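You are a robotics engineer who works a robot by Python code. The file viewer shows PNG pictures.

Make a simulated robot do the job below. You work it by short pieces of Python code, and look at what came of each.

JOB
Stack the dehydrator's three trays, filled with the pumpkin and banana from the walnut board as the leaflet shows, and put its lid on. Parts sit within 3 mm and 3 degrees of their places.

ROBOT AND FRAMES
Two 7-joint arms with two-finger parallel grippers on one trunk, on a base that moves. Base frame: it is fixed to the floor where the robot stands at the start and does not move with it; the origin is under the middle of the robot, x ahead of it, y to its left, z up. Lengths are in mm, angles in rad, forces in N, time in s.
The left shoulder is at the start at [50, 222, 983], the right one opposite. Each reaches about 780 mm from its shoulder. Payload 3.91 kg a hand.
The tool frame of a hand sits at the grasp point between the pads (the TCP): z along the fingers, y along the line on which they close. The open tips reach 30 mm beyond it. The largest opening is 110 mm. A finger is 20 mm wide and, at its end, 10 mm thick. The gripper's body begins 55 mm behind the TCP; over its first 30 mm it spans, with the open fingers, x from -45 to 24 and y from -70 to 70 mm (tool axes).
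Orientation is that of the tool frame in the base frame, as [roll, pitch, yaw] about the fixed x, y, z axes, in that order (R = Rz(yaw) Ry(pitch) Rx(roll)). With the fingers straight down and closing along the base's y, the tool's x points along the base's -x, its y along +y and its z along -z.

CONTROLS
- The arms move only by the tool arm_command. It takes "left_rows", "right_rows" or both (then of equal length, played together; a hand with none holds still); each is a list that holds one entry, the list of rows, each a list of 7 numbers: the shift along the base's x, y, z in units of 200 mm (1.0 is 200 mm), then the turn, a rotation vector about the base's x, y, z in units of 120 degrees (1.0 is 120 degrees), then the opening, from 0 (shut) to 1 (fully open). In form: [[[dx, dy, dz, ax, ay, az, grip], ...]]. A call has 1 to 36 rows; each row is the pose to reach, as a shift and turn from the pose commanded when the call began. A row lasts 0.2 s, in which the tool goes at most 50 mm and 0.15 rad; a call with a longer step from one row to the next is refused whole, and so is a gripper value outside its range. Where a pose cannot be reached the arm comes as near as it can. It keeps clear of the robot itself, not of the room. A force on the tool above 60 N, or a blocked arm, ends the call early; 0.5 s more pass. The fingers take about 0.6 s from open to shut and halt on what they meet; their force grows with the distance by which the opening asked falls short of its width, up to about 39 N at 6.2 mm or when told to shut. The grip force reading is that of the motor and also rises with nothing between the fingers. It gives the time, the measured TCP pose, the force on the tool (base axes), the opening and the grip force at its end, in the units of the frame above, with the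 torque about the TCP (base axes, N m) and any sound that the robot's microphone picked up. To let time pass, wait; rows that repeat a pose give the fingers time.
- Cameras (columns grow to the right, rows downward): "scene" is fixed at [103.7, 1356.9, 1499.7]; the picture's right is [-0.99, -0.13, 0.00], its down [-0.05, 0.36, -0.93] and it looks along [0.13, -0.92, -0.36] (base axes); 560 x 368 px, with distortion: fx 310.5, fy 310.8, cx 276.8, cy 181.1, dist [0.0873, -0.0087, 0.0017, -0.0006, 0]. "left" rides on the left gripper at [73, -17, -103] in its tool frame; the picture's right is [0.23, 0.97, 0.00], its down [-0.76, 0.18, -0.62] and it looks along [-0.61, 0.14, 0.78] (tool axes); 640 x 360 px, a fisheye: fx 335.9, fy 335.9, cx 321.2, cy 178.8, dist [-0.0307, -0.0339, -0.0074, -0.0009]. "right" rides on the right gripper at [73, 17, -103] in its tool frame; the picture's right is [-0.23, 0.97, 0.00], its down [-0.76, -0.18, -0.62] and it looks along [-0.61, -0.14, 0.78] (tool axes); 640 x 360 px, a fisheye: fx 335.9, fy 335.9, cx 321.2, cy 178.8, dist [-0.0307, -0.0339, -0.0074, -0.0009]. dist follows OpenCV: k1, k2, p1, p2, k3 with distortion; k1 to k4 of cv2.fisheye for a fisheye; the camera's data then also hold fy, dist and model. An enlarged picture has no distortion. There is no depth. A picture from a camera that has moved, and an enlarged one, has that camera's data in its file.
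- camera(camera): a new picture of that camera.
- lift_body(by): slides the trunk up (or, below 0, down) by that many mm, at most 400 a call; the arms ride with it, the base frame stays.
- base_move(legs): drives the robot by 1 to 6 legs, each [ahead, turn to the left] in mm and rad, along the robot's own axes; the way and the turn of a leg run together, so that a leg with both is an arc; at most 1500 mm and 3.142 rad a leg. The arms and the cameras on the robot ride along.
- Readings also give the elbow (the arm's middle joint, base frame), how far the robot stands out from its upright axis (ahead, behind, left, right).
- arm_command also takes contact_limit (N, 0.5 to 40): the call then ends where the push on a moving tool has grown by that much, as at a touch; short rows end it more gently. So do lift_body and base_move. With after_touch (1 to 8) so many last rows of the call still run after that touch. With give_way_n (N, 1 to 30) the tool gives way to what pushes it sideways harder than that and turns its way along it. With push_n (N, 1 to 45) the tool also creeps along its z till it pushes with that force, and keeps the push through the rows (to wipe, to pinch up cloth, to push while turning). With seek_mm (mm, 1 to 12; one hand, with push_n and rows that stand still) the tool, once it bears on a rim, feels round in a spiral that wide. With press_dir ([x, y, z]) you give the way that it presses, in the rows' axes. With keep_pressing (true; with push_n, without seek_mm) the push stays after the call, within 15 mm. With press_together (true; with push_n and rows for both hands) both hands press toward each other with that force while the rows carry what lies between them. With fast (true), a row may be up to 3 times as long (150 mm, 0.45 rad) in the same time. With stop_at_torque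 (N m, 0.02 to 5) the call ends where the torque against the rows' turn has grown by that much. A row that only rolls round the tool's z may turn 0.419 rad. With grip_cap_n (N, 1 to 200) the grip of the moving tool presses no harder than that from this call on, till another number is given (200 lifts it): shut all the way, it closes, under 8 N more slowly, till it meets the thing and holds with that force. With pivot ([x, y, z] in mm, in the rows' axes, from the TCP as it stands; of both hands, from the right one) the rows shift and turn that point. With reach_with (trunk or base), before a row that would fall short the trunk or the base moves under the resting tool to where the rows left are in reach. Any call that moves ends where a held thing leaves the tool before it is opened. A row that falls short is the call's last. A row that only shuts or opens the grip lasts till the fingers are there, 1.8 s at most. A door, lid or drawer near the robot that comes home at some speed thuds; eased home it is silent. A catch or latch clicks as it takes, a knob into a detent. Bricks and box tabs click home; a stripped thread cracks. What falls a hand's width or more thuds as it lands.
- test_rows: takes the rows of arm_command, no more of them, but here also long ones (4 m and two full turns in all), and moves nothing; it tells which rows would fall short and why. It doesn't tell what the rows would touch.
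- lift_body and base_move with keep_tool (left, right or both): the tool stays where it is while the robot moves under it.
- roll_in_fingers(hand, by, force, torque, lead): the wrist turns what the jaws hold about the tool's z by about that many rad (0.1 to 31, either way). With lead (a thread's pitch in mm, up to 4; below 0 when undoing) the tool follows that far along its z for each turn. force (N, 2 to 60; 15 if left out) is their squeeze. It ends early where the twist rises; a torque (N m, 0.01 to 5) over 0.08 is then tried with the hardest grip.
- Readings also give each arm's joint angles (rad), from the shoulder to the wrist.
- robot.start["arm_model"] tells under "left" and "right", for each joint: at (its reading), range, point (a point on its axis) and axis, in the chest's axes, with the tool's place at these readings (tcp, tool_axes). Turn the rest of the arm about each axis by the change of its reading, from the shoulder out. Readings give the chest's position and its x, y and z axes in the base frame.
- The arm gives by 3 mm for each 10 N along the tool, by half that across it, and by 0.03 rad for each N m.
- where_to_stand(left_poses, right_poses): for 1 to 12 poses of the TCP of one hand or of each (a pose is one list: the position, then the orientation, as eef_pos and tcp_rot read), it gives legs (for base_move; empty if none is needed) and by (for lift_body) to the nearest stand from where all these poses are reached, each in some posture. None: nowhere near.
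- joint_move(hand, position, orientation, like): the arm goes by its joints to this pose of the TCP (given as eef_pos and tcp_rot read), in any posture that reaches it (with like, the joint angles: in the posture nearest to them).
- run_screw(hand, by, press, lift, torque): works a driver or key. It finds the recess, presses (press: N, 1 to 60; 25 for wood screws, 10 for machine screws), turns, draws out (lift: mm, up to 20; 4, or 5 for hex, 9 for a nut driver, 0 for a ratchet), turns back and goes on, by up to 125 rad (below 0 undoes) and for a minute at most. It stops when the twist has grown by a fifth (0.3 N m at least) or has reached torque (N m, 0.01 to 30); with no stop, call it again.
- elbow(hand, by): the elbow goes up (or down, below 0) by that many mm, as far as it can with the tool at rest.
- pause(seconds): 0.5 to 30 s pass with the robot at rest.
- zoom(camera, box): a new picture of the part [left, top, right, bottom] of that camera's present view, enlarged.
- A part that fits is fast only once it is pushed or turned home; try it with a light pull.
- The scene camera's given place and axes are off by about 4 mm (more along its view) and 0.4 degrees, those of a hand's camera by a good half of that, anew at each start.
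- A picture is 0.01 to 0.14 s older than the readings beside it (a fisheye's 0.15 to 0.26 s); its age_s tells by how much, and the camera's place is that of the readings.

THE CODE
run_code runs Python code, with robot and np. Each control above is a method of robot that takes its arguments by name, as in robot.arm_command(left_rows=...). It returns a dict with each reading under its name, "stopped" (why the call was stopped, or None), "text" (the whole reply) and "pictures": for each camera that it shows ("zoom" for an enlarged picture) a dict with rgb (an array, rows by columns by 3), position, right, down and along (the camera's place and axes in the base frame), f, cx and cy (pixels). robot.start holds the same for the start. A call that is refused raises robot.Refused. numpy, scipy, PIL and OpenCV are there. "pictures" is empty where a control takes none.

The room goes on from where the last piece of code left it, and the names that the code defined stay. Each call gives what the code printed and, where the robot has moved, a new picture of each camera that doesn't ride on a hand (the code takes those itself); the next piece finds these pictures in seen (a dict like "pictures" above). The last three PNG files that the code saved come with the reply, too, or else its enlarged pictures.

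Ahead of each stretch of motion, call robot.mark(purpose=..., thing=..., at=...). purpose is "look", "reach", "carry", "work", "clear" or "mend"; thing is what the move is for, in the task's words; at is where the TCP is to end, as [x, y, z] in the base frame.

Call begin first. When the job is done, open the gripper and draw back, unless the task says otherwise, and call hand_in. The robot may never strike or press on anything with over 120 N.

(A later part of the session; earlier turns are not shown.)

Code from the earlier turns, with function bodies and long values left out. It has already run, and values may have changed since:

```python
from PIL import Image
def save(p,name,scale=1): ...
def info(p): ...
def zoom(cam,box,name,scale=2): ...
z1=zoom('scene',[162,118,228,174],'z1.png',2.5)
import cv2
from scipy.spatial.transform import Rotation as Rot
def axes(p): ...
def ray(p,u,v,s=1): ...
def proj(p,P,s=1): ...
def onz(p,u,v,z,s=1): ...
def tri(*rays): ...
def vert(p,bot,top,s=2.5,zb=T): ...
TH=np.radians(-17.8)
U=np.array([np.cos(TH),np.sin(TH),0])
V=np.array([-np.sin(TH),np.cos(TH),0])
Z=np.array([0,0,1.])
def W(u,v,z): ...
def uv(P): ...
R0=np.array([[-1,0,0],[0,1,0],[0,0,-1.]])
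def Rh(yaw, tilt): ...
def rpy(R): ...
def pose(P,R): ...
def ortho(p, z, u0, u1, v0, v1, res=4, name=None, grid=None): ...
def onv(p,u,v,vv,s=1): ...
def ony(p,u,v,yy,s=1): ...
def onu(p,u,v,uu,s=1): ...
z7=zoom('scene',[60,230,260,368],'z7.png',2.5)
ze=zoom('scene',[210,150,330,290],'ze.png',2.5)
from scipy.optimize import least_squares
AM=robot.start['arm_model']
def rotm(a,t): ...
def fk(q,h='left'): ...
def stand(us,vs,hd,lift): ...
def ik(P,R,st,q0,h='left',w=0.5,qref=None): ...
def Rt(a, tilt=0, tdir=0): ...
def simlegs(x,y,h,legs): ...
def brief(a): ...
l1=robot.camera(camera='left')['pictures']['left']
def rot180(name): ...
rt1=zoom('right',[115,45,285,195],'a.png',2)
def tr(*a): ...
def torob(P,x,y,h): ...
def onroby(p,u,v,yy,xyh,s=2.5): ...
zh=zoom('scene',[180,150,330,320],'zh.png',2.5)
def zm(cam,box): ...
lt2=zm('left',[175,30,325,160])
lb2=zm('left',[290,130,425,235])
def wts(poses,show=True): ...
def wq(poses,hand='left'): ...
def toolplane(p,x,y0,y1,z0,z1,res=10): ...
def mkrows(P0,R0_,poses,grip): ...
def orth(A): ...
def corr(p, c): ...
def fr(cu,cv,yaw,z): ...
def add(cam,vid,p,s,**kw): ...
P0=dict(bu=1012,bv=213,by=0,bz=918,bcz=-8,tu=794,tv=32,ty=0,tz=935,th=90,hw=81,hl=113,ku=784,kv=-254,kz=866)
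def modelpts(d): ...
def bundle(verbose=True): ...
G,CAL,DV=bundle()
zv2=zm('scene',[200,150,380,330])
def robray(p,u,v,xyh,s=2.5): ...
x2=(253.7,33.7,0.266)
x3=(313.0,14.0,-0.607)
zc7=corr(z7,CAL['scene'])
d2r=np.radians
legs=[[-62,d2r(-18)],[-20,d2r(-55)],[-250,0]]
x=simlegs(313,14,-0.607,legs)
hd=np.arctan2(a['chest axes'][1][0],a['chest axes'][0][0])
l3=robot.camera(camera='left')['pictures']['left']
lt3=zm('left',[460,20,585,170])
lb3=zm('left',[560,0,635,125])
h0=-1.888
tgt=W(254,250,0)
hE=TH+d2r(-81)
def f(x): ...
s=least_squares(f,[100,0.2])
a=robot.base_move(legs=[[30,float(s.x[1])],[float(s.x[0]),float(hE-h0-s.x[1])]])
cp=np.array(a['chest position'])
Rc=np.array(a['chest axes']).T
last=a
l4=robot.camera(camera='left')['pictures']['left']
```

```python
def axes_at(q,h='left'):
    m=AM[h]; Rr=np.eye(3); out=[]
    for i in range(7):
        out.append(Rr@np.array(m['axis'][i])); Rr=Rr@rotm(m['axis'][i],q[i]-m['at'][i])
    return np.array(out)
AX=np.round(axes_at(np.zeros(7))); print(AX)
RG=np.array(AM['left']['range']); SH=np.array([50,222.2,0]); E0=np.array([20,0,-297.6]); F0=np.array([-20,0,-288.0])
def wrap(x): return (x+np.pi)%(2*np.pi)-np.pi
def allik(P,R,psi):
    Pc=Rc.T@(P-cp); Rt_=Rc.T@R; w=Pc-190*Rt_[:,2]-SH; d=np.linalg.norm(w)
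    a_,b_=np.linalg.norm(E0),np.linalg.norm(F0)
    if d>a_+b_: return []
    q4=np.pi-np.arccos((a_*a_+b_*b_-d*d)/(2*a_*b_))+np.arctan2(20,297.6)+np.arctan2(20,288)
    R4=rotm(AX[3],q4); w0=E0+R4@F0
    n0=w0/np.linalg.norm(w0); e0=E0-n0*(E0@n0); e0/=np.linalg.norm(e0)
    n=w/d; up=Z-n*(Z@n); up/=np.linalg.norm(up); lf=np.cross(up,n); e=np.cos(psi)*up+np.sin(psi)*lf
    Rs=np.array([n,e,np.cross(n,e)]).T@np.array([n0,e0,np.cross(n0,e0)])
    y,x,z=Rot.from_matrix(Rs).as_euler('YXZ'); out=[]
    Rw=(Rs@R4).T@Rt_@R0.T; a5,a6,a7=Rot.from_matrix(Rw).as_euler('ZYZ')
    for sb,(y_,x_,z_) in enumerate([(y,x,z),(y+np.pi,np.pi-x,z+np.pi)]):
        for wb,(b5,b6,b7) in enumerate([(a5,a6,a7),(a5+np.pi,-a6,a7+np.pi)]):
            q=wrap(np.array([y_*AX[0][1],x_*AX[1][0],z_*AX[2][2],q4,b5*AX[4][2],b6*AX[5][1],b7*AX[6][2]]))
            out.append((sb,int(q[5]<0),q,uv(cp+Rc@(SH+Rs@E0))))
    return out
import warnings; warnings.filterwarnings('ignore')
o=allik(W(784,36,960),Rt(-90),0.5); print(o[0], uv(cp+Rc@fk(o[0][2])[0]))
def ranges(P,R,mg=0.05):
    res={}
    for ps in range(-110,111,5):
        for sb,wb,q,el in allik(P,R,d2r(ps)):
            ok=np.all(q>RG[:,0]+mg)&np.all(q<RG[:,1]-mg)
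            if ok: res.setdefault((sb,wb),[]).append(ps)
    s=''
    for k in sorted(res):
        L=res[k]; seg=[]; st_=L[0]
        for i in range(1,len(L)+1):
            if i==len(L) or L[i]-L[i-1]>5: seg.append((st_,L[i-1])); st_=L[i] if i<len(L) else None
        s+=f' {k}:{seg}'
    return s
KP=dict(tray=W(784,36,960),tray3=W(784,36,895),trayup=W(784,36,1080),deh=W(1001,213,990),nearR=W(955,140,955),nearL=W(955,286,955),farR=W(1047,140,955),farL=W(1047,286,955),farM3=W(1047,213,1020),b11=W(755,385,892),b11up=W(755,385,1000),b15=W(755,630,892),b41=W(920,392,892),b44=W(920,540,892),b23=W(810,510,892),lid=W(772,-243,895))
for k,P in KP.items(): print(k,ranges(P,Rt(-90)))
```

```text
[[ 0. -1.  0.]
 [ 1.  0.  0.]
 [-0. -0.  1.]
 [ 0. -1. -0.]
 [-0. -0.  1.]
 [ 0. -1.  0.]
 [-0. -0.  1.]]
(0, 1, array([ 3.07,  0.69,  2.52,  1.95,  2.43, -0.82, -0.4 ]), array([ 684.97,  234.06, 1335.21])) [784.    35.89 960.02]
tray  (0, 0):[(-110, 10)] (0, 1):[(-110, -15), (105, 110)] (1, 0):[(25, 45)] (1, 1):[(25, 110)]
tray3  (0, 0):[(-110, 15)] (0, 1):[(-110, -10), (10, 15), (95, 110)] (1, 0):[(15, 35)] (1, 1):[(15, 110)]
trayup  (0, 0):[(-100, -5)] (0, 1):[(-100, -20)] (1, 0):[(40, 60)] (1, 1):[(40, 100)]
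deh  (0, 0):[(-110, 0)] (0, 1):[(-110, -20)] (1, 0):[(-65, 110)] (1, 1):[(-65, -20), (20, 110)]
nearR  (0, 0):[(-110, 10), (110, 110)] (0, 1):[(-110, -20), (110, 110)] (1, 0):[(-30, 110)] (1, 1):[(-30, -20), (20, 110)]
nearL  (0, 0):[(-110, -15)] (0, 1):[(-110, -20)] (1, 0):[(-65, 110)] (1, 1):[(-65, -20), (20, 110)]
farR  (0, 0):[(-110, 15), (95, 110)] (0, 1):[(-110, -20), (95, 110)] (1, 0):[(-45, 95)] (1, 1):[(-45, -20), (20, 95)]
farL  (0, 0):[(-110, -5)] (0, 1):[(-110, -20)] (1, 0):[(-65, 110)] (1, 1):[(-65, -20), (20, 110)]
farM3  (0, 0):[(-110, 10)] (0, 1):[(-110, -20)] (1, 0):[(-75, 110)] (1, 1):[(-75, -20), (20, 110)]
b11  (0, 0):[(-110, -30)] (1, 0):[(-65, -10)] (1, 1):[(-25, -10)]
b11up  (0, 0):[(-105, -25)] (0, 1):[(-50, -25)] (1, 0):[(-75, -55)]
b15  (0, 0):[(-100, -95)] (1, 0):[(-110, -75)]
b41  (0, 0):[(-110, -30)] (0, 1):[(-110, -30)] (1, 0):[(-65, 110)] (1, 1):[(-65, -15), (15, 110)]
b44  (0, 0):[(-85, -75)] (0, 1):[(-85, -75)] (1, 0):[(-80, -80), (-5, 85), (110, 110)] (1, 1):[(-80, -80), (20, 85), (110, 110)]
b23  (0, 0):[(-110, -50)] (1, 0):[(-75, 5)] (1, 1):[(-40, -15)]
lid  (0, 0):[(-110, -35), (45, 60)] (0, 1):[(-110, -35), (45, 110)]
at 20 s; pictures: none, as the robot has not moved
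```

```python
add('left',4,lt3,2,tFL=(487,467),tBL=(936,607),tBR=(438,1174),tFLb=(331,408),bFR=(922,755))
add('left',4,lb3,2,bFL=(894,826),bBL=(1100,905),bBR=(724,1242),bFR=(560,1199),bC=(785,1070),tBL=(564,1136),tFL=(368,1075),tFLb=(303,1049))
P0.update(G)
G,CAL,DV=bundle()
def orthof(p,F,h,a0,a1,b0,b1,res=5,grid=None):
    # top view in a part's frame F (callable a,b,h): up=+a, left=+b
    As=a1-(np.arange(int((a1-a0)*res))+0.5)/res; Bs=b1-(np.arange(int((b1-b0)*res))+0.5)/res
    AA,BB=np.meshgrid(As,Bs,indexing='ij'); O=F(0,0,h); ea=F(1,0,h)-O; eb=F(0,1,h)-O
    P=O+AA[...,None]*ea+BB[...,None]*eb
    q=proj(p,P.reshape(-1,3)).reshape(*AA.shape,2).astype(np.float32)
    im=cv2.remap(np.ascontiguousarray(p['rgb']).astype(np.uint8),q[...,0],q[...,1],cv2.INTER_CUBIC)
    if grid:
        for g in np.arange(np.ceil(a0/grid)*grid,a1,grid):
            y=int(round((a1-g)*res)); cv2.line(im,(0,y),(12,y),(255,0,0),1); cv2.putText(im,str(int(g)),(14,y+4),0,0.4,(255,0,0),1)
        for g in np.arange(np.ceil(b0/grid)*grid,b1,grid):
            x=int(round((b1-g)*res)); cv2.line(im,(x,0),(x,12),(255,0,0),1); cv2.putText(im,str(int(g)),(x-12,24),0,0.4,(255,0,0),1)
    return im
Ft=fr(G['tu'],G['tv'],G['ty'],G['tz'])
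c2=corr(lt2,CAL['left']+DV[3]); c3=corr(lt3,CAL['left']+DV[4]); c1=corr(rt1,CAL['right']+DV[1])
def loc(F,P):
    O=F(0,0,0); return np.array([(P-O)@(F(1,0,0)-O),(P-O)@(F(0,1,0)-O),P[2]-O[2]])
def trl(F,*a):
    X,e=tri(*[ray(*x) for x in a]); return loc(F,X),e
print('floor corner BR',trl(Ft,(c2,341,1063,2),(c3,402,1129,2),(c1,274,841,2)))
print('rib end far R',trl(Ft,(c2,631,1060,2),(c3,531,984,2),(c1,546,926,2)))
print('rib end far L',trl(Ft,(c2,925,1050,2),(c3,686,804,2)))
print('handle top FR',trl(Ft,(c2,582,770,2),(c3,385,936,2),(c1,578,716,2)))
print('handle top BL',trl(Ft,(c2,840,816,2),(c3,519,796,2),(c1,798,823,2)))
Image.fromarray(orthof(c2,Ft,-28,-90,90,-120,120,5,10)).save('a.png')
Image.fromarray(orthof(c3,Ft,-28,-90,90,-120,120,5,10)).save('b.png')
```

```text
{'bu': (np.float64(1001.45), np.float64(2.33)), 'bv': (np.float64(211.24), np.float64(1.37)), 'by': (np.float64(0.0031), np.float64(0.0022)), 'bz': (np.float64(927.69), np.float64(2.31)), 'bcz': (np.float64(-7.38), np.float64(0.29)), 'tu': (np.float64(784.65), np.float64(1.54)), 'tv': (np.float64(34.47), np.float64(1.29)), 'ty': (np.float64(-0.0246), np.float64(0.0021)), 'tz': (np.float64(945.69), np.float64(2.21)), 'th': (np.float64(89.37), np.float64(0.43)), 'hw': (np.float64(79.51), np.float64(0.32)), 'hl': (np.float64(109.83), np.float64(0.42)), 'ku': (np.float64(772.47), np.float64(1.9)), 'kv': (np.float64(-243.95), np.float64(2.47)), 'kz': (np.float64(882.08), np.float64(2.75))}
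scene [-1.12 -2.17 -3.72] [ 6.98 -1.93 -4.32] sd [2.89 2.87 5.03 1.49 1.87 1.55]
left [-3.74  1.89  1.11] [-3.86  0.22 -0.6 ] sd [0.77 1.22 1.29 1.26 1.38 1.64]
right [-0.37 -2.27 -0.52] [-1.97 -1.15  4.44] sd [1.1  1.28 1.33 1.78 2.05 1.88]
rms px 1.1282151067858808 [(2, 'bC', array([2.6, 0.7]))]
floor corner BR (array([  76.93, -107.08,  -25.52]), [1.0, 1.1, 0.1])
rib end far R (array([ 79.08, -36.99, -25.2 ]), [0.3, 0.3, 0.5])
rib end far L (array([ 77.12,  35.61, -22.11]), [0.5, 0.5])
handle top FR (array([ -7.44, -26.24,  -2.4 ]), [0.3, 0.2, 0.2])
handle top BL (array([  9.74,  26.42, -11.04]), [0.5, 0.3, 0.5])
at 20 s; pictures: a.png, b.png
```

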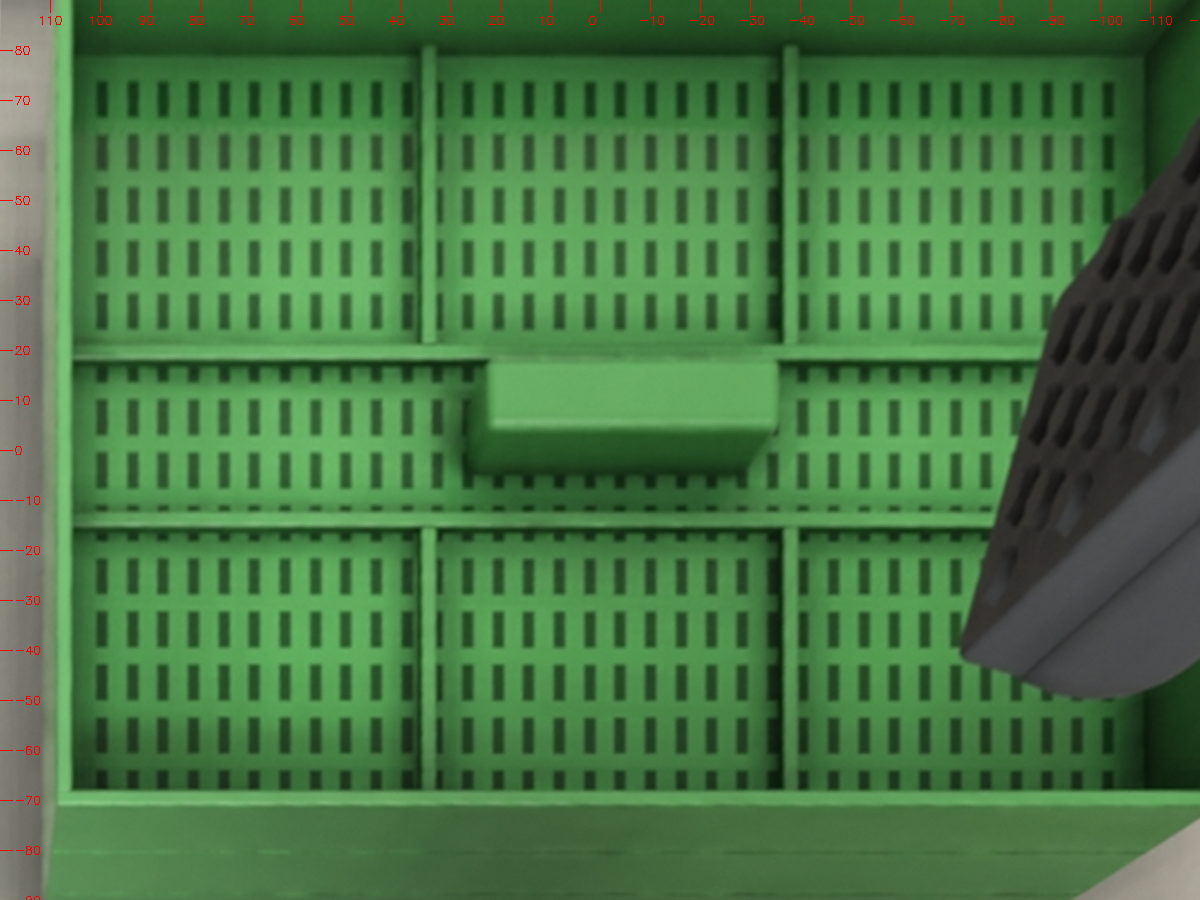

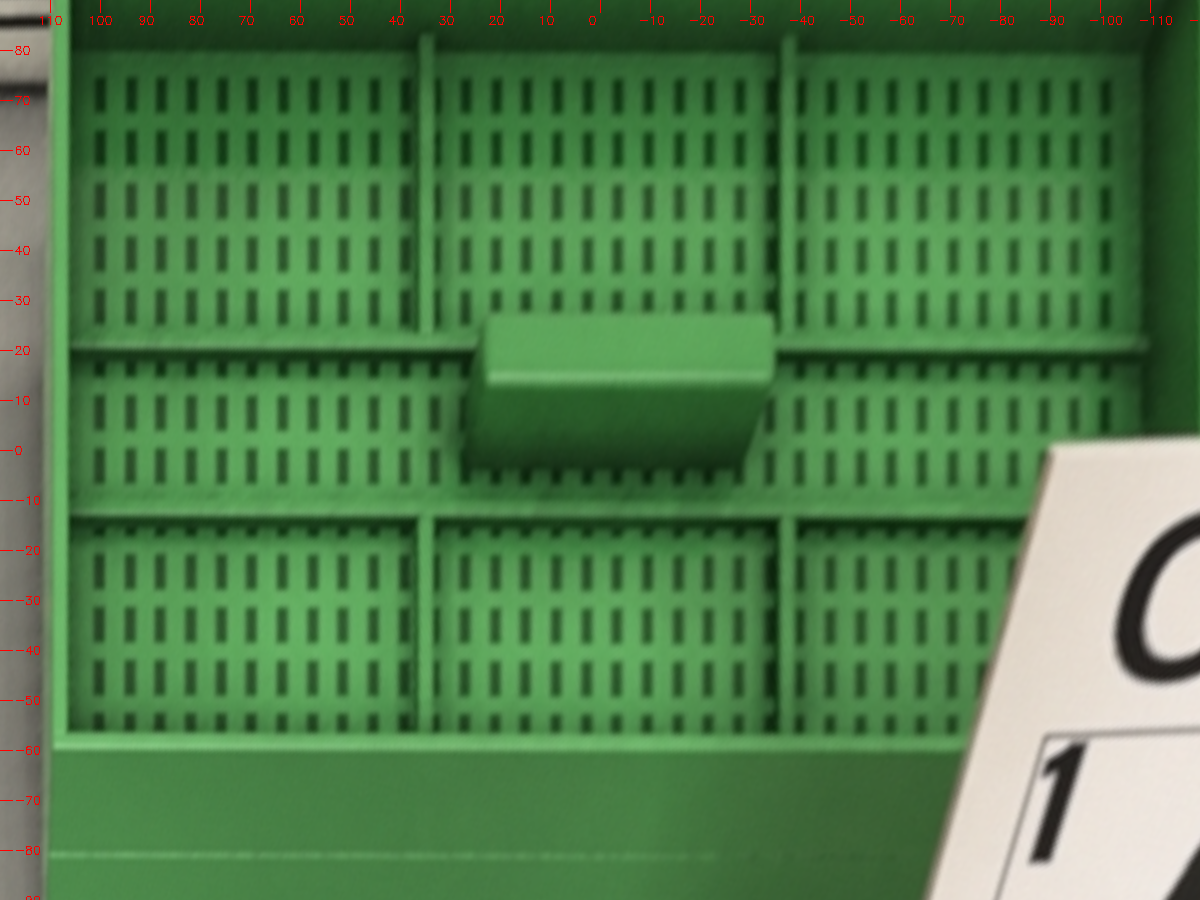

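```python
from scipy.spatial.transform import Slerp
def meas(a=None):
    a=a or last; return np.array(a['left_eef_pos'],float),Rot.from_euler('xyz',a['left_tcp_rot']).as_matrix()
def path(pts,Rs=None,grips=None,blend=40,vmax=42,acc=14,vend=None,wrot=330):
    """pts: via points (first = start). Rs, grips: value at each via point. Returns poses (P,R,grip) per row."""
    pts=[np.array(p,float) for p in pts]; n=len(pts)
    L=np.array([np.linalg.norm(pts[i+1]-pts[i]) for i in range(n-1)]); 
    ang=np.array([Rot.from_matrix(Rs[i+1]@Rs[i].T).magnitude() for i in range(n-1)])
    Le=np.maximum(np.hypot(L,wrot*ang),1e-3); S=np.r_[0,np.cumsum(Le)]
    bl=blend if hasattr(blend,'__len__') else [blend]*(n-2)
    ss=np.linspace(0,S[-1],max(60,int(S[-1]*2)))
    rv=np.array([Rot.from_matrix(R@Rs[0].T).as_rotvec() for R in Rs]); X=np.c_[np.array(pts),rv,grips]
    lin=lambda s: np.array([np.interp(s,S,X[:,k]) for k in range(7)]).T
    Y=lin(ss)
    for i in range(1,n-1):
        b=bl[i-1]; b0=min(b,Le[i-1]*(0.5 if i>1 else 0.95)); b1=min(b,Le[i]*(0.5 if i<n-2 else 0.95))
        if hasattr(b,'__len__'): pass
        m=(ss>=S[i]-b0)&(ss<=S[i]+b1); t=((ss[m]-(S[i]-b0))/(b0+b1))[:,None]
        Y[m]=(1-t)**2*lin(np.array([S[i]-b0]))+2*t*(1-t)*X[i]+t**2*lin(np.array([S[i]+b1]))
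    dl=np.hypot(np.linalg.norm(np.diff(Y[:,:3],axis=0),axis=1),wrot*np.linalg.norm(np.diff(Y[:,3:6],axis=0),axis=1)); s=np.r_[0,np.cumsum(dl)]+np.arange(len(Y))*1e-9
    D=s[-1]; ta=vmax/acc
    if D<vmax*ta: ta=np.sqrt(D/acc); Tt=2*ta
    else: Tt=D/vmax+ta
    N=max(1,int(np.ceil(Tt))); t=np.arange(1,N+1)*Tt/N
    sv=np.where(t<ta,0.5*acc*t*t,np.where(t>Tt-ta,D-0.5*acc*(Tt-t)**2,0.5*acc*ta*ta+acc*ta*(t-ta)))
    out=np.array([np.interp(sv,s,Y[:,k]) for k in range(7)]).T; out[-1]=X[-1]
    return [(o[:3],Rot.from_rotvec(o[3:6]).as_matrix()@Rs[0],o[6]) for o in out]
def torows(P0_,R0_,ps):
    return [[float(x) for x in np.r_[(P-P0_)/200,Rot.from_matrix(R@R0_.T).as_rotvec()/np.radians(120),np.clip(g/110,0,1)]] for P,R,g in ps]
def show(a):
    P,R=meas(a); e=Rot.from_matrix(R@Rt(0).T).as_rotvec()
    yaw=np.degrees(np.arctan2(-R[:,0]@V,-R[:,0]@U))
    print(f"t={a['t']} stop={a['stopped']} tcp={uv(P)} yaw={yaw:.2f} zdir={np.degrees(uv(R[:,2])[:2])} F={uv(a['left_ft_force'])} M={uv(a['left_moment'])} open={a['left_opening']} gf={a['left_finger_force']} q={np.array(a['left_joint angles'])} el={np.round(uv(a['left_elbow']))} chest={uv(a['chest position'])}")
    extra=[x for x in a['text'].split('\n') if not x.startswith(('t:','left_','right_','trunk travel','robot x','stands out','chest ','stops so far'))]
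    if extra: print('   ',extra)
Pm,Rm=meas(); show(last)
ty=np.degrees(G['ty'])
ps=path([Pm,W(750,34.5,1200),W(784.6,34.5,1020)],[Rm,Rt(-90+ty),Rt(-90+ty)],[110,60,34],blend=120)
rows=torows(Pm,Rm,ps); print(len(rows)); print(np.array([uv(p[0]) for p in ps]))
print(robot.test_rows(left_rows=[rows])['text'])
```

```text
t=19.9 stop=None tcp=[ 453.53  -28.21 1321.6 ] yaw=-80.95 zdir=[ 0.03 -0.05] F=[ 0.14 -1.42  0.6 ] M=[-0.01 -0.   -0.01] open=109.9 gf=0.0 q=[ 2.87  0.46 -2.05  1.37  2.63 -2.01  0.87] el=[ 611.  172. 1375.] chest=[ 256.76  248.38 1114.8 ]
15
[[ 459.62  -26.92 1319.11]
 [ 477.86  -23.06 1311.62]
 [ 508.27  -16.63 1299.15]
 [ 545.25   -8.81 1283.98]
 [ 582.25   -0.98 1268.81]
 [ 619.24    6.84 1253.63]
 [ 656.09   14.62 1238.08]
 [ 690.72   21.67 1217.66]
 [ 721.04   27.44 1190.69]
 [ 745.25   31.54 1157.66]
 [ 762.47   33.84 1120.19]
 [ 773.03   34.5  1080.2 ]
 [ 779.46   34.5  1046.76]
 [ 783.31   34.5  1026.69]
 [ 784.6    34.5  1020.  ]]
left hand would fall short: row 5, 6, 7, 8, 9, 10, 11, 12, 13, 14, 15 (row 5: joint 1, 6 at its end (1 is at the shoulder); short by 31.0 mm and 0.017 rad; another posture of the arm reaches the last pose; with reach_with the robot looks for a place from which the rows are in reach)
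at 20 s; pictures: scene
```

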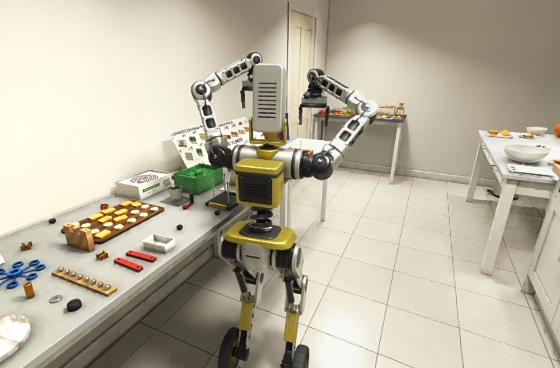

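```python
def segd(p,a,b):
    t=np.clip((p-a)@(b-a)/((b-a)@(b-a)),0,1); return np.linalg.norm(p-a-t*(b-a))
# obstacle points (table frame): oat leaflet, dehydrator leaflet, rods
OB=[]
for vv in np.arange(25,-400,-20):
    for t in np.linspace(0,1,12): OB.append([466+t*156,vv,850+t*260])
for vv in np.arange(-45,-470,-20):
    for t in np.linspace(0,1,12): OB.append([895+t*156,vv,850+t*260])
for q in [(569,191),(505,191),(569,110),(505,110)]: OB.append([q[0],q[1],980])
OB=np.array(OB,float)
def linkclear(q):
    p,R,pts=fk(q); J=uv(cp+np.array([pts[1],pts[3],pts[5]])@Rc.T); tcp=uv(cp+Rc@p); out=[]
    for a_,b_,rad in ((J[0],J[1],55),(J[1],J[2],48),(J[2],J[2]+(tcp-J[2])*0.7,60)):
        t=np.clip((OB-a_)@(b_-a_)/((b_-a_)@(b_-a_)),0,1); out.append(np.linalg.norm(OB-a_-t[:,None]*(b_-a_),axis=1).min()-rad)
    return min(out),J[1],tcp
def jsim(q0,q1,n=25):
    tr_=[linkclear(q0+(q1-q0)*t) for t in np.linspace(0,1,n)]; T_=np.array([x[2] for x in tr_])
    return dict(dev=round(max(segd(p,T_[0],T_[-1]) for p in T_)),sink=round(min(T_[0,2],T_[-1,2])-T_[:,2].min()),clear=round(min(x[0] for x in tr_)),elmin=round(min(x[1][2] for x in tr_)),umax=round(T_[:,0].max())),T_
def postures(P,R,step=10,mg=0.08):
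    for ps_ in range(-180,180,step):
        for sb,wb,q,el in allik(P,R,d2r(ps_)):
            if np.all(q>RG[:,0]+mg)&np.all(q<RG[:,1]-mg): yield ps_,sb,wb,q,el
q0=np.array(last['left_joint angles'])
for aa in (-90,90):
    for ps_,sb,wb,q,el in postures(W(784.6,34.5,1030),Rt(aa+ty),15):
        print(aa,ps_,sb,wb,q,np.round(el),jsim(q0,q)[0])
```

```text
-90 -90 0 1 [ 1.74 -0.11  1.36  1.89 -1.81 -1.73 -1.99] [ 516.  -58. 1169.] {'dev': 337, 'sink': 0, 'clear': 31, 'elmin': 1169, 'umax': 847}
-90 -90 0 0 [ 1.74 -0.11  1.36  1.89  1.34  1.73  1.15] [ 516.  -58. 1169.] {'dev': 496, 'sink': 0, 'clear': 30, 'elmin': 1169, 'umax': 896}
-90 -75 0 1 [ 1.95 -0.14  1.55  1.89 -1.95 -1.53 -1.93] [ 506.  -42. 1225.] {'dev': 396, 'sink': 0, 'clear': 65, 'elmin': 1225, 'umax': 867}
-90 -75 0 0 [ 1.95 -0.14  1.55  1.89  1.19  1.53  1.21] [ 506.  -42. 1225.] {'dev': 543, 'sink': 0, 'clear': 65, 'elmin': 1225, 'umax': 912}
-90 -60 0 1 [ 2.16 -0.12  1.73  1.89 -2.12 -1.33 -1.83] [ 506.  -15. 1278.] {'dev': 456, 'sink': 0, 'clear': 88, 'elmin': 1278, 'umax': 893}
-90 -60 0 0 [ 2.16 -0.12  1.73  1.89  1.03  1.33  1.31] [ 506.  -15. 1278.] {'dev': 589, 'sink': 0, 'clear': 88, 'elmin': 1278, 'umax': 929}
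-90 -45 0 1 [ 2.36 -0.07  1.91  1.89 -2.31 -1.16 -1.7 ] [ 515.   22. 1322.] {'dev': 514, 'sink': 0, 'clear': 88, 'elmin': 1323, 'umax': 918}
-90 -45 0 0 [ 2.36 -0.07  1.91  1.89  0.83  1.16  1.44] [ 515.   22. 1322.] {'dev': 627, 'sink': 0, 'clear': 88, 'elmin': 1323, 'umax': 945}
-90 -30 0 1 [ 2.55  0.01  2.07  1.89 -2.54 -1.02 -1.51] [ 532.   66. 1357.] {'dev': 567, 'sink': 0, 'clear': 88, 'elmin': 1357, 'umax': 938}
-90 -30 0 0 [2.55 0.01 2.07 1.89 0.6  1.02 1.63] [ 532.   66. 1357.] {'dev': 663, 'sink': 0, 'clear': 88, 'elmin': 1357, 'umax': 958}
-90 -15 0 0 [2.73 0.13 2.22 1.89 0.32 0.92 1.86] [ 557.  115. 1379.] {'dev': 690, 'sink': 0, 'clear': 88, 'elmin': 1376, 'umax': 969}
-90 45 1 1 [ 0.18  2.38 -0.53  1.89  2.31 -1.16 -0.32] [ 691.  288. 1323.] {'dev': 122, 'sink': 22, 'clear': -19, 'elmin': 1115, 'umax': 785}
-90 45 1 0 [ 0.18  2.38 -0.53  1.89 -0.83  1.16  2.82] [ 691.  288. 1323.] {'dev': 311, 'sink': 0, 'clear': 68, 'elmin': 1115, 'umax': 856}
-90 60 1 1 [ 0.34  2.2  -0.49  1.89  2.12 -1.33 -0.19] [ 722.  310. 1278.] {'dev': 121, 'sink': 18, 'clear': -19, 'elmin': 1115, 'umax': 785}
-90 75 1 1 [ 0.53  2.01 -0.5   1.89  1.95 -1.53 -0.09] [ 747.  321. 1226.] {'dev': 117, 'sink': 13, 'clear': -16, 'elmin': 1115, 'umax': 785}
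-90 90 1 1 [ 0.86  1.83 -0.65  1.89  1.81 -1.73 -0.03] [ 765.  318. 1170.] {'dev': 108, 'sink': 5, 'clear': -8, 'elmin': 1117, 'umax': 785}
90 -90 0 1 [ 1.74 -0.11  1.36  1.89 -1.81 -1.73  1.15] [ 516.  -58. 1169.] {'dev': 337, 'sink': 0, 'clear': 31, 'elmin': 1169, 'umax': 847}
90 -90 0 0 [ 1.74 -0.11  1.36  1.89  1.34  1.73 -1.99] [ 516.  -58. 1169.] {'dev': 496, 'sink': 0, 'clear': 30, 'elmin': 1169, 'umax': 896}
90 -75 0 1 [ 1.95 -0.14  1.55  1.89 -1.95 -1.53  1.21] [ 506.  -42. 1225.] {'dev': 396, 'sink': 0, 'clear': 65, 'elmin': 1225, 'umax': 867}
90 -75 0 0 [ 1.95 -0.14  1.55  1.89  1.19  1.53 -1.93] [ 506.  -42. 1225.] {'dev': 543, 'sink': 0, 'clear': 65, 'elmin': 1225, 'umax': 912}
90 -60 0 1 [ 2.16 -0.12  1.73  1.89 -2.12 -1.33  1.31] [ 506.  -15. 1278.] {'dev': 456, 'sink': 0, 'clear': 88, 'elmin': 1278, 'umax': 893}
90 -60 0 0 [ 2.16 -0.12  1.73  1.89  1.03  1.33 -1.83] [ 506.  -15. 1278.] {'dev': 589, 'sink': 0, 'clear': 88, 'elmin': 1278, 'umax': 929}
90 -45 0 1 [ 2.36 -0.07  1.91  1.89 -2.31 -1.16  1.44] [ 515.   22. 1322.] {'dev': 514, 'sink': 0, 'clear': 88, 'elmin': 1323, 'umax': 918}
90 -45 0 0 [ 2.36 -0.07  1.91  1.89  0.83  1.16 -1.7 ] [ 515.   22. 1322.] {'dev': 627, 'sink': 0, 'clear': 88, 'elmin': 1323, 'umax': 945}
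90 -30 0 1 [ 2.55  0.01  2.07  1.89 -2.54 -1.02  1.63] [ 532.   66. 1357.] {'dev': 567, 'sink': 0, 'clear': 88, 'elmin': 1357, 'umax': 938}
90 -30 0 0 [ 2.55  0.01  2.07  1.89  0.6   1.02 -1.51] [ 532.   66. 1357.] {'dev': 663, 'sink': 0, 'clear': 88, 'elmin': 1357, 'umax': 958}
90 -15 0 0 [ 2.73  0.13  2.22  1.89  0.32  0.92 -1.28] [ 557.  115. 1379.] {'dev': 690, 'sink': 0, 'clear': 88, 'elmin': 1376, 'umax': 969}
90 45 1 1 [ 0.18  2.38 -0.53  1.89  2.31 -1.16  2.82] [ 691.  288. 1323.] {'dev': 122, 'sink': 22, 'clear': -19, 'elmin': 1115, 'umax': 785}
90 45 1 0 [ 0.18  2.38 -0.53  1.89 -0.83  1.16 -0.32] [ 691.  288. 1323.] {'dev': 311, 'sink': 0, 'clear': 68, 'elmin': 1115, 'umax': 856}
90 60 1 0 [ 0.34  2.2  -0.49  1.89 -1.03  1.33 -0.19] [ 722.  310. 1278.] {'dev': 323, 'sink': 0, 'clear': 82, 'elmin': 1115, 'umax': 794}
90 75 1 0 [ 0.53  2.01 -0.5   1.89 -1.19  1.53 -0.09] [ 747.  321. 1226.] {'dev': 324, 'sink': 0, 'clear': 50, 'elmin': 1115, 'umax': 785}
90 90 1 0 [ 0.86  1.83 -0.65  1.89 -1.34  1.73 -0.03] [ 765.  318. 1170.] {'dev': 313, 'sink': 0, 'clear': 22, 'elmin': 1117, 'umax': 785}
at 20 s; pictures: none, as the robot has not moved
```

```python
best=[]
for P in [W(uu,vv,zz) for uu in (960,1000,1030,1050) for vv in (60,130,213) for zz in (1020,1060,1100,1150)]:
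    for aa in (90,):
        for ps_,sb,wb,q,el in postures(P,Rt(aa),15):
            if sb==0 and wb==1 and q[2]>0:
                r_=jsim(q0,q,13)[0]; best.append((r_['dev'],uv(P),aa,ps_,q,np.round(el),r_))
best.sort(key=lambda x:x[0])
for b in best[:15]: print(*b[1:])
print()
# two steps
for P in [W(1000,213,1080),W(1020,150,1080),W(1000,140,1100)]:
    for aa in (-90,0):
        for ps_,sb,wb,q,el in postures(P,Rt(aa),20):
            if wb==1 and q[2]<0: print(uv(P),aa,ps_,sb,q,np.round(el),jsim(q0,q,13)[0])
```

```text
[1050.  130. 1020.] 90 -165 [ 1.55  1.19  0.28  0.36 -0.27 -1.91  1.7 ] [ 775.  172. 1131.] {'dev': 260, 'sink': 0, 'clear': 49, 'elmin': 1131, 'umax': 1050}
[1030.   60. 1020.] 90 -150 [ 1.54  1.    0.54  0.43 -0.55 -1.92  1.76] [ 761.  123. 1127.] {'dev': 263, 'sink': 0, 'clear': 15, 'elmin': 1127, 'umax': 1030}
[1050.  130. 1020.] 90 -150 [ 1.59  1.14  0.5   0.36 -0.55 -1.89  1.66] [ 773.  164. 1135.] {'dev': 273, 'sink': 0, 'clear': 62, 'elmin': 1135, 'umax': 1050}
[1030.   60. 1020.] 90 -135 [ 1.6   0.96  0.75  0.43 -0.82 -1.89  1.72] [ 757.  115. 1133.] {'dev': 281, 'sink': 0, 'clear': 21, 'elmin': 1133, 'umax': 1030}
[1050.  130. 1020.] 90 -135 [ 1.65  1.11  0.7   0.36 -0.82 -1.86  1.62] [ 771.  157. 1140.] {'dev': 289, 'sink': 0, 'clear': 75, 'elmin': 1140, 'umax': 1053}
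[1030.   60. 1020.] 90 -120 [ 1.67  0.92  0.95  0.43 -1.09 -1.84  1.68] [ 754.  109. 1142.] {'dev': 299, 'sink': 0, 'clear': 27, 'elmin': 1142, 'umax': 1033}
[1030.  130. 1020.] 90 -120 [ 1.56  0.93  1.03  0.7  -1.13 -1.91  1.43] [ 755.  110. 1123.] {'dev': 307, 'sink': 0, 'clear': 69, 'elmin': 1123, 'umax': 1039}
[1050.  130. 1020.] 90 -120 [ 1.72  1.07  0.89  0.36 -1.08 -1.82  1.59] [ 769.  152. 1147.] {'dev': 307, 'sink': 0, 'clear': 84, 'elmin': 1147, 'umax': 1055}
[1030.  130. 1100.] 90 -105 [ 2.04  0.99  0.85  0.38 -1.37 -1.92  1.56] [ 758.  147. 1195.] {'dev': 308, 'sink': 0, 'clear': 88, 'elmin': 1195, 'umax': 1033}
[1050.  213. 1060.] 90 -120 [ 1.94  1.19  0.67  0.39 -1.1  -1.9   1.43] [ 775.  191. 1165.] {'dev': 308, 'sink': 0, 'clear': 88, 'elmin': 1165, 'umax': 1059}
[1050.  213. 1020.] 90 -120 [ 1.64  1.14  0.96  0.55 -1.11 -1.87  1.35] [ 775.  170. 1133.] {'dev': 314, 'sink': 0, 'clear': 86, 'elmin': 1133, 'umax': 1063}
[1030.  130. 1060.] 90 -105 [ 1.83  0.93  1.04  0.59 -1.39 -1.88  1.45] [ 754.  118. 1167.] {'dev': 317, 'sink': 0, 'clear': 87, 'elmin': 1167, 'umax': 1039}
[1000.   60. 1060.] 90 -105 [ 1.76  0.73  1.12  0.73 -1.42 -1.89  1.52] [ 725.   64. 1162.] {'dev': 318, 'sink': 0, 'clear': 46, 'elmin': 1162, 'umax': 1008}
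[1030.   60. 1020.] 90 -105 [ 1.74  0.89  1.15  0.43 -1.35 -1.79  1.66] [ 751.  106. 1152.] {'dev': 320, 'sink': 0, 'clear': 34, 'elmin': 1152, 'umax': 1036}

[1000.  213. 1080.] -90 -80 1 [-1.06  2.32 -1.94  0.95 -1.86 -1.75 -2.01] [ 737.  109. 1213.] {'dev': 309, 'sink': 231, 'clear': -7, 'elmin': 1065, 'umax': 1074}
[1000.  213. 1080.] -90 -60 1 [-0.85  2.37 -1.78  0.95 -2.16 -1.6  -1.94] [ 726.  123. 1249.] {'dev': 306, 'sink': 198, 'clear': -18, 'elmin': 1075, 'umax': 1086}
[1000.  213. 1080.] -90 -40 1 [-0.63  2.39 -1.61  0.95 -2.48 -1.49 -1.83] [ 718.  150. 1279.] {'dev': 302, 'sink': 152, 'clear': -31, 'elmin': 1083, 'umax': 1091}
[1000.  213. 1080.] -90 40 1 [ 0.23  2.22 -0.99  0.95  2.48 -1.48 -1.23] [ 724.  299. 1279.] {'dev': 263, 'sink': 140, 'clear': 21, 'elmin': 1107, 'umax': 1000}
[1000.  213. 1080.] -90 60 1 [ 0.45  2.12 -0.86  0.95  2.16 -1.6  -1.12] [ 734.  324. 1249.] {'dev': 248, 'sink': 114, 'clear': 46, 'elmin': 1112, 'umax': 1000}
[1000.  213. 1080.] -90 80 1 [ 0.69  2.01 -0.76  0.95  1.86 -1.75 -1.05] [ 746.  338. 1213.] {'dev': 233, 'sink': 80, 'clear': 59, 'elmin': 1116, 'umax': 1000}
[1000.  213. 1080.] -90 100 1 [ 0.96  1.9  -0.7   0.95  1.56 -1.91 -1.02] [ 757.  337. 1175.] {'dev': 215, 'sink': 45, 'clear': 64, 'elmin': 1121, 'umax': 1000}
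[1000.  213. 1080.] 0 -80 1 [-1.06  2.32 -1.94  0.95 -1.86 -1.75 -0.44] [ 737.  109. 1213.] {'dev': 309, 'sink': 231, 'clear': -7, 'elmin': 1065, 'umax': 1074}
[1000.  213. 1080.] 0 -60 1 [-0.85  2.37 -1.78  0.95 -2.16 -1.6  -0.37] [ 726.  123. 1249.] {'dev': 306, 'sink': 197, 'clear': -18, 'elmin': 1075, 'umax': 1086}
[1000.  213. 1080.] 0 -40 1 [-0.63  2.39 -1.61  0.95 -2.48 -1.49 -0.26] [ 718.  150. 1279.] {'dev': 302, 'sink': 152, 'clear': -31, 'elmin': 1083, 'umax': 1091}
[1000.  213. 1080.] 0 40 1 [ 0.23  2.22 -0.99  0.95  2.48 -1.48  0.34] [ 724.  299. 1279.] {'dev': 263, 'sink': 140, 'clear': 21, 'elmin': 1107, 'umax': 1000}
[1000.  213. 1080.] 0 60 1 [ 0.45  2.12 -0.86  0.95  2.16 -1.6   0.45] [ 734.  324. 1249.] {'dev': 248, 'sink': 114, 'clear': 46, 'elmin': 1112, 'umax': 1000}
[1000.  213. 1080.] 0 80 1 [ 0.69  2.01 -0.76  0.95  1.86 -1.75  0.52] [ 746.  338. 1213.] {'dev': 233, 'sink': 80, 'clear': 59, 'elmin': 1116, 'umax': 1000}
[1000.  213. 1080.] 0 100 1 [ 0.96  1.9  -0.7   0.95  1.56 -1.91  0.55] [ 757.  337. 1175.] {'dev': 215, 'sink': 45, 'clear': 64, 'elmin': 1121, 'umax': 1000}
[1020.  150. 1080.] -90 -60 1 [-0.91  2.32 -1.68  0.7  -2.15 -1.66 -1.72] [ 735.  124. 1233.] {'dev': 274, 'sink': 187, 'clear': -24, 'elmin': 1070, 'umax': 1092}
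[1020.  150. 1080.] -90 -40 1 [-0.74  2.33 -1.47  0.7  -2.48 -1.57 -1.64] [ 732.  142. 1253.] {'dev': 270, 'sink': 146, 'clear': -33, 'elmin': 1077, 'umax': 1096}
[1020.  150. 1080.] -90 40 1 [-0.1   2.1  -0.66  0.7   2.48 -1.57 -1.19] [ 748.  245. 1253.] {'dev': 253, 'sink': 144, 'clear': 7, 'elmin': 1094, 'umax': 1020}
[1020.  150. 1080.] -90 60 1 [ 0.03  2.   -0.44  0.7   2.15 -1.66 -1.11] [ 757.  262. 1233.] {'dev': 243, 'sink': 122, 'clear': 25, 'elmin': 1095, 'umax': 1020}
[1020.  150. 1080.] -90 80 1 [ 0.13  1.89 -0.21  0.7   1.83 -1.77 -1.06] [ 765.  270. 1207.] {'dev': 234, 'sink': 102, 'clear': 30, 'elmin': 1096, 'umax': 1020}
[1020.  150. 1080.] 0 -60 1 [-0.91  2.32 -1.68  0.7  -2.15 -1.66 -0.15] [ 735.  124. 1233.] {'dev': 274, 'sink': 187, 'clear': -24, 'elmin': 1070, 'umax': 1092}
[1020.  150. 1080.] 0 -40 1 [-0.74  2.33 -1.47  0.7  -2.48 -1.57 -0.07] [ 732.  142. 1253.] {'dev': 270, 'sink': 146, 'clear': -33, 'elmin': 1077, 'umax': 1096}
[1020.  150. 1080.] 0 40 1 [-0.1   2.1  -0.66  0.7   2.48 -1.57  0.38] [ 748.  245. 1253.] {'dev': 253, 'sink': 144, 'clear': 7, 'elmin': 1094, 'umax': 1020}
[1020.  150. 1080.] 0 60 1 [ 0.03  2.   -0.44  0.7   2.15 -1.66  0.46] [ 757.  262. 1233.] {'dev': 243, 'sink': 122, 'clear': 25, 'elmin': 1095, 'umax': 1020}
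[1020.  150. 1080.] 0 80 1 [ 0.13  1.89 -0.21  0.7   1.83 -1.77  0.51] [ 765.  270. 1207.] {'dev': 234, 'sink': 102, 'clear': 30, 'elmin': 1096, 'umax': 1020}
[1000.  140. 1100.] -90 -80 1 [-1.07  2.4  -1.9   0.82 -1.86 -1.8  -1.81] [ 724.   91. 1220.] {'dev': 278, 'sink': 236, 'clear': -11, 'elmin': 1072, 'umax': 1077}
[1000.  140. 1100.] -90 -60 1 [-0.89  2.43 -1.7   0.82 -2.17 -1.67 -1.75] [ 716.  105. 1251.] {'dev': 272, 'sink': 205, 'clear': -15, 'elmin': 1079, 'umax': 1087}
[1000.  140. 1100.] -90 -40 1 [-0.71  2.43 -1.49  0.82 -2.49 -1.57 -1.66] [ 712.  128. 1276.] {'dev': 267, 'sink': 164, 'clear': -24, 'elmin': 1085, 'umax': 1095}
[1000.  140. 1100.] -90 40 1 [-0.03  2.19 -0.69  0.82  2.49 -1.57 -1.13] [ 735.  253. 1276.] {'dev': 243, 'sink': 146, 'clear': 20, 'elmin': 1102, 'umax': 1000}
[1000.  140. 1100.] -90 60 1 [ 0.11  2.07 -0.49  0.82  2.17 -1.67 -1.03] [ 747.  273. 1251.] {'dev': 231, 'sink': 122, 'clear': 41, 'elmin': 1102, 'umax': 1000}
[1000.  140. 1100.] -90 80 1 [ 0.23  1.95 -0.28  0.82  1.86 -1.8  -0.97] [ 759.  282. 1220.] {'dev': 220, 'sink': 101, 'clear': 49, 'elmin': 1104, 'umax': 1000}
[1000.  140. 1100.] 0 -80 1 [-1.07  2.4  -1.9   0.82 -1.86 -1.8  -0.24] [ 724.   91. 1220.] {'dev': 278, 'sink': 236, 'clear': -11, 'elmin': 1072, 'umax': 1077}
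[1000.  140. 1100.] 0 -60 1 [-0.89  2.43 -1.7   0.82 -2.17 -1.67 -0.18] [ 716.  105. 1251.] {'dev': 272, 'sink': 205, 'clear': -15, 'elmin': 1079, 'umax': 1087}
[1000.  140. 1100.] 0 -40 1 [-0.71  2.43 -1.49  0.82 -2.49 -1.57 -0.08] [ 712.  128. 1276.] {'dev': 267, 'sink': 164, 'clear': -24, 'elmin': 1085, 'umax': 1095}
[1000.  140. 1100.] 0 40 1 [-0.03  2.19 -0.69  0.82  2.49 -1.57  0.44] [ 735.  253. 1276.] {'dev': 243, 'sink': 146, 'clear': 20, 'elmin': 1102, 'umax': 1000}
[1000.  140. 1100.] 0 60 1 [ 0.11  2.07 -0.49  0.82  2.17 -1.67  0.54] [ 747.  273. 1251.] {'dev': 231, 'sink': 122, 'clear': 41, 'elmin': 1102, 'umax': 1000}
[1000.  140. 1100.] 0 80 1 [ 0.23  1.95 -0.28  0.82  1.86 -1.8   0.6 ] [ 759.  282. 1220.] {'dev': 221, 'sink': 101, 'clear': 49, 'elmin': 1104, 'umax': 1000}
at 20 s; pictures: none, as the robot has not moved
```

```python
qT=[q for ps_,sb,wb,q,el in postures(W(784.6,34.5,1060),Rt(90+ty),10) if sb==0 and wb==1 and ps_==-50][0]; print(qT)
best=[]
for P in [W(uu,vv,zz) for uu in (940,980,1010,1040) for vv in (0,60,130,200) for zz in (1060,1110,1160,1220)]:
    for ps_,sb,wb,q,el in postures(P,Rt(45),20,mg=0.03):
        if wb==1 and sb==0 and -1.6<q[2]<1.6:
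            r1_=jsim(q0,q,9)[0]
            if r1_['dev']>230: continue
            r2_=jsim(q,qT,9)[0]; best.append((max(r1_['dev'],r2_['dev']),uv(P),ps_,q,np.round(el),r1_,r2_))
best.sort(key=lambda x:x[0])
for b in best[:20]: print(*b[1:])
```

```text
[ 2.34 -0.11  1.81  1.85 -2.3  -1.29  1.43]
[1040.  130. 1060.] 140 [ 1.93  1.35 -1.03  0.41  0.74 -1.96  1.11] [ 778.  205. 1154.] {'dev': 202, 'sink': 0, 'clear': 59, 'elmin': 1154, 'umax': 1040} {'dev': 352, 'sink': 0, 'clear': 87, 'elmin': 1154, 'umax': 1048}
[ 980.   -0. 1060.] 120 [ 1.78  1.26 -1.2   0.69  1.15 -1.97  1.55] [ 775.  173. 1145.] {'dev': 145, 'sink': 0, 'clear': 19, 'elmin': 1145, 'umax': 980} {'dev': 402, 'sink': 0, 'clear': 19, 'elmin': 1145, 'umax': 980}
[1010.   60. 1060.] 120 [ 1.94  1.34 -1.36  0.62  1.14 -1.96  1.4 ] [ 778.  200. 1150.] {'dev': 162, 'sink': 0, 'clear': 52, 'elmin': 1150, 'umax': 1010} {'dev': 420, 'sink': 0, 'clear': 53, 'elmin': 1150, 'umax': 1010}
at 20 s; pictures: none, as the robot has not moved
```

```python
cl3=corr(lt3,CAL['left']+DV[4]); cl2=corr(lt2,CAL['left']+DV[3])
print('deh leaflet stand',uv(onz(cl3,820,1084,851,2)), 'top corner',tr((corr(z1,CAL['scene']),262,247,2.5),(corr(l4,CAL['left']),1216,403,2),(corr(l3,CAL['left']),1230,432,2)))
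best=[]
ends=[(P,ps_,q,el) for P in (W(1001,150,1090),W(1001,170,1070),W(1015,150,1080)) for ps_,sb,wb,q,el in postures(P,Rt(90),10,mg=0.06) if sb==0 and wb==1 and ps_<=-70]
for e in ends: print(uv(e[0]),e[1],e[2],np.round(e[3]))
for P in [W(uu,vv,zz) for uu in (990,1010,1030) for vv in (80,110,140) for zz in (1060,1090)]:
  for aa in (0,):
    for ps_,sb,wb,q,el in postures(P,Rt(aa),10,mg=0.03):
        if wb==1 and sb==0 and -1.9<q[2]<-0.5:
            r1_=jsim(q0,q,13)[0]
            if r1_['dev']>200: continue
            for e in ends[::2]:
                r2_=jsim(q,e[2],13)[0]; best.append((max(r1_['dev'],r2_['dev']),uv(P),ps_,q,np.round(el),r1_,uv(e[0]),e[1],r2_))
best.sort(key=lambda x:x[0])
for b in best[:14]: print(*b[1:])
```

```text
deh leaflet stand [1093.35  -43.31  851.  ] top corner (array([1043.24,  -36.47, 1116.16]), [1.4, 0.2, 1.4])
[1001.  150. 1090.] -100 [ 1.87  0.81  1.07  0.86 -1.55 -1.92  1.27] [ 736.   89. 1182.]
[1001.  150. 1090.] -90 [ 1.96  0.77  1.16  0.86 -1.7  -1.85  1.28] [ 731.   89. 1199.]
[1001.  150. 1090.] -80 [ 2.06  0.75  1.26  0.86 -1.86 -1.77  1.29] [ 726.   91. 1216.]
[1001.  150. 1090.] -70 [ 2.15  0.73  1.35  0.86 -2.01 -1.71  1.32] [ 721.   97. 1233.]
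[1001.  170. 1070.] -100 [ 1.82  0.82  1.11  0.94 -1.54 -1.89  1.2 ] [ 739.   89. 1170.]
[1001.  170. 1070.] -90 [ 1.92  0.79  1.2   0.94 -1.7  -1.81  1.2 ] [ 734.   88. 1189.]
[1001.  170. 1070.] -80 [ 2.02  0.76  1.28  0.94 -1.85 -1.73  1.22] [ 728.   90. 1208.]
[1001.  170. 1070.] -70 [ 2.12  0.74  1.37  0.94 -2.   -1.66  1.25] [ 724.   96. 1226.]
[1015.  150. 1080.] -100 [ 1.88  0.86  1.07  0.75 -1.52 -1.9   1.33] [ 745.  104. 1179.]
[1015.  150. 1080.] -90 [ 1.97  0.83  1.17  0.75 -1.68 -1.83  1.33] [ 740.  103. 1194.]
[1015.  150. 1080.] -80 [ 2.05  0.81  1.27  0.75 -1.84 -1.77  1.34] [ 736.  105. 1209.]
[1015.  150. 1080.] -70 [ 2.14  0.8   1.37  0.75 -2.   -1.71  1.37] [ 733.  110. 1223.]
[1010.   80. 1060.] 120 [ 1.98  1.41 -1.41  0.69  1.15 -1.97  0.62] [ 781.  220. 1144.] {'dev': 162, 'sink': 0, 'clear': 47, 'elmin': 1144, 'umax': 1010} [1001.  150. 1090.] -100 {'dev': 158, 'sink': 0, 'clear': 70, 'elmin': 1144, 'umax': 1050}
[1010.   80. 1060.] 120 [ 1.98  1.41 -1.41  0.69  1.15 -1.97  0.62] [ 781.  220. 1144.] {'dev': 162, 'sink': 0, 'clear': 47, 'elmin': 1144, 'umax': 1010} [1015.  150. 1080.] -100 {'dev': 146, 'sink': 0, 'clear': 72, 'elmin': 1144, 'umax': 1058}
[1010.   80. 1060.] 120 [ 1.98  1.41 -1.41  0.69  1.15 -1.97  0.62] [ 781.  220. 1144.] {'dev': 162, 'sink': 0, 'clear': 47, 'elmin': 1144, 'umax': 1010} [1015.  150. 1080.] -80 {'dev': 166, 'sink': 0, 'clear': 72, 'elmin': 1144, 'umax': 1067}
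[1030.  110. 1060.] 120 [ 2.16  1.38 -1.59  0.53  1.12 -1.93  0.47] [ 779.  217. 1156.] {'dev': 178, 'sink': 0, 'clear': 58, 'elmin': 1156, 'umax': 1030} [1001.  150. 1090.] -100 {'dev': 161, 'sink': 0, 'clear': 70, 'elmin': 1156, 'umax': 1052}
[1030.  110. 1060.] 120 [ 2.16  1.38 -1.59  0.53  1.12 -1.93  0.47] [ 779.  217. 1156.] {'dev': 178, 'sink': 0, 'clear': 58, 'elmin': 1156, 'umax': 1030} [1015.  150. 1080.] -100 {'dev': 148, 'sink': 0, 'clear': 81, 'elmin': 1156, 'umax': 1059}
[1030.  110. 1060.] 120 [ 2.16  1.38 -1.59  0.53  1.12 -1.93  0.47] [ 779.  217. 1156.] {'dev': 178, 'sink': 0, 'clear': 58, 'elmin': 1156, 'umax': 1030} [1015.  150. 1080.] -80 {'dev': 169, 'sink': 0, 'clear': 88, 'elmin': 1156, 'umax': 1068}
[1030.   80. 1060.] 110 [ 2.16  1.26 -1.75  0.37  1.27 -1.86  0.46] [ 773.  185. 1172.] {'dev': 179, 'sink': 0, 'clear': 36, 'elmin': 1172, 'umax': 1030} [1001.  150. 1090.] -100 {'dev': 170, 'sink': 0, 'clear': 56, 'elmin': 1172, 'umax': 1046}
[1030.   80. 1060.] 110 [ 2.16  1.26 -1.75  0.37  1.27 -1.86  0.46] [ 773.  185. 1172.] {'dev': 179, 'sink': 0, 'clear': 36, 'elmin': 1172, 'umax': 1030} [1015.  150. 1080.] -100 {'dev': 152, 'sink': 0, 'clear': 58, 'elmin': 1172, 'umax': 1055}
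[1030.   80. 1060.] 110 [ 2.16  1.26 -1.75  0.37  1.27 -1.86  0.46] [ 773.  185. 1172.] {'dev': 179, 'sink': 0, 'clear': 36, 'elmin': 1172, 'umax': 1030} [1015.  150. 1080.] -80 {'dev': 178, 'sink': 0, 'clear': 60, 'elmin': 1172, 'umax': 1065}
[1010.   80. 1060.] 120 [ 1.98  1.41 -1.41  0.69  1.15 -1.97  0.62] [ 781.  220. 1144.] {'dev': 162, 'sink': 0, 'clear': 47, 'elmin': 1144, 'umax': 1010} [1001.  150. 1090.] -80 {'dev': 180, 'sink': 0, 'clear': 72, 'elmin': 1144, 'umax': 1059}
[1010.   80. 1060.] 120 [ 1.98  1.41 -1.41  0.69  1.15 -1.97  0.62] [ 781.  220. 1144.] {'dev': 162, 'sink': 0, 'clear': 47, 'elmin': 1144, 'umax': 1010} [1001.  170. 1070.] -100 {'dev': 181, 'sink': 0, 'clear': 67, 'elmin': 1144, 'umax': 1053}
[1030.  110. 1090.] 120 [ 2.3   1.27 -1.71  0.35  1.1  -1.94  0.39] [ 772.  196. 1184.] {'dev': 182, 'sink': 0, 'clear': 77, 'elmin': 1184, 'umax': 1030} [1001.  150. 1090.] -100 {'dev': 156, 'sink': 0, 'clear': 70, 'elmin': 1182, 'umax': 1042}
[1030.  110. 1090.] 120 [ 2.3   1.27 -1.71  0.35  1.1  -1.94  0.39] [ 772.  196. 1184.] {'dev': 182, 'sink': 0, 'clear': 77, 'elmin': 1184, 'umax': 1030} [1001.  170. 1070.] -100 {'dev': 160, 'sink': 0, 'clear': 67, 'elmin': 1170, 'umax': 1046}
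[1030.  110. 1090.] 120 [ 2.3   1.27 -1.71  0.35  1.1  -1.94  0.39] [ 772.  196. 1184.] {'dev': 182, 'sink': 0, 'clear': 77, 'elmin': 1184, 'umax': 1030} [1015.  150. 1080.] -100 {'dev': 135, 'sink': 0, 'clear': 81, 'elmin': 1179, 'umax': 1051}
at 20 s; pictures: none, as the robot has not moved
```

```python
cb2=corr(lb2,CAL['left']+DV[3]); cb3=corr(lb3,CAL['left']+DV[4])
print('back edge',[uv(onz(cb2,*q,851,2)) for q in [(1200,853),(1200,880),(60,912),(60,935)]])
print('back edge',[uv(onz(cl3,*q,851,2)) for q in [(1000,955),(1020,965)]])
zr=zm('scene',[295,62,345,140]); save(zr,'a.png',2.5)
zw=zm('scene',[60,170,140,225]); save(zw,'b.png',2.5)
print(info(zr), last['right_eef_pos'], uv(last['right_eef_pos']))
```

```text
back edge [array([1113.57,  365.17,  851.  ]), array([1123.27,  366.33,  851.  ]), array([1115.79,   69.94,  851.  ]), array([1124.2,   69. ,  851. ])]
back edge [array([1114.67,   27.38,  851.  ]), array([1127.13,   25.38,  851.  ])]
{'position': array([ 103.7, 1356.9, 1499.7]), 'right': array([-0.99, -0.13,  0.  ]), 'down': array([-0.05,  0.36, -0.93]), 'along': array([ 0.13, -0.92, -0.36]), 'f': 1492.1, 'cx': 73.4, 'cy': 565.6, 'age_s': 0.085} [139.2, -130.4, 1256.2] [ 172.4  -81.6 1256.2]
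at 20 s; pictures: a.png, b.png
```

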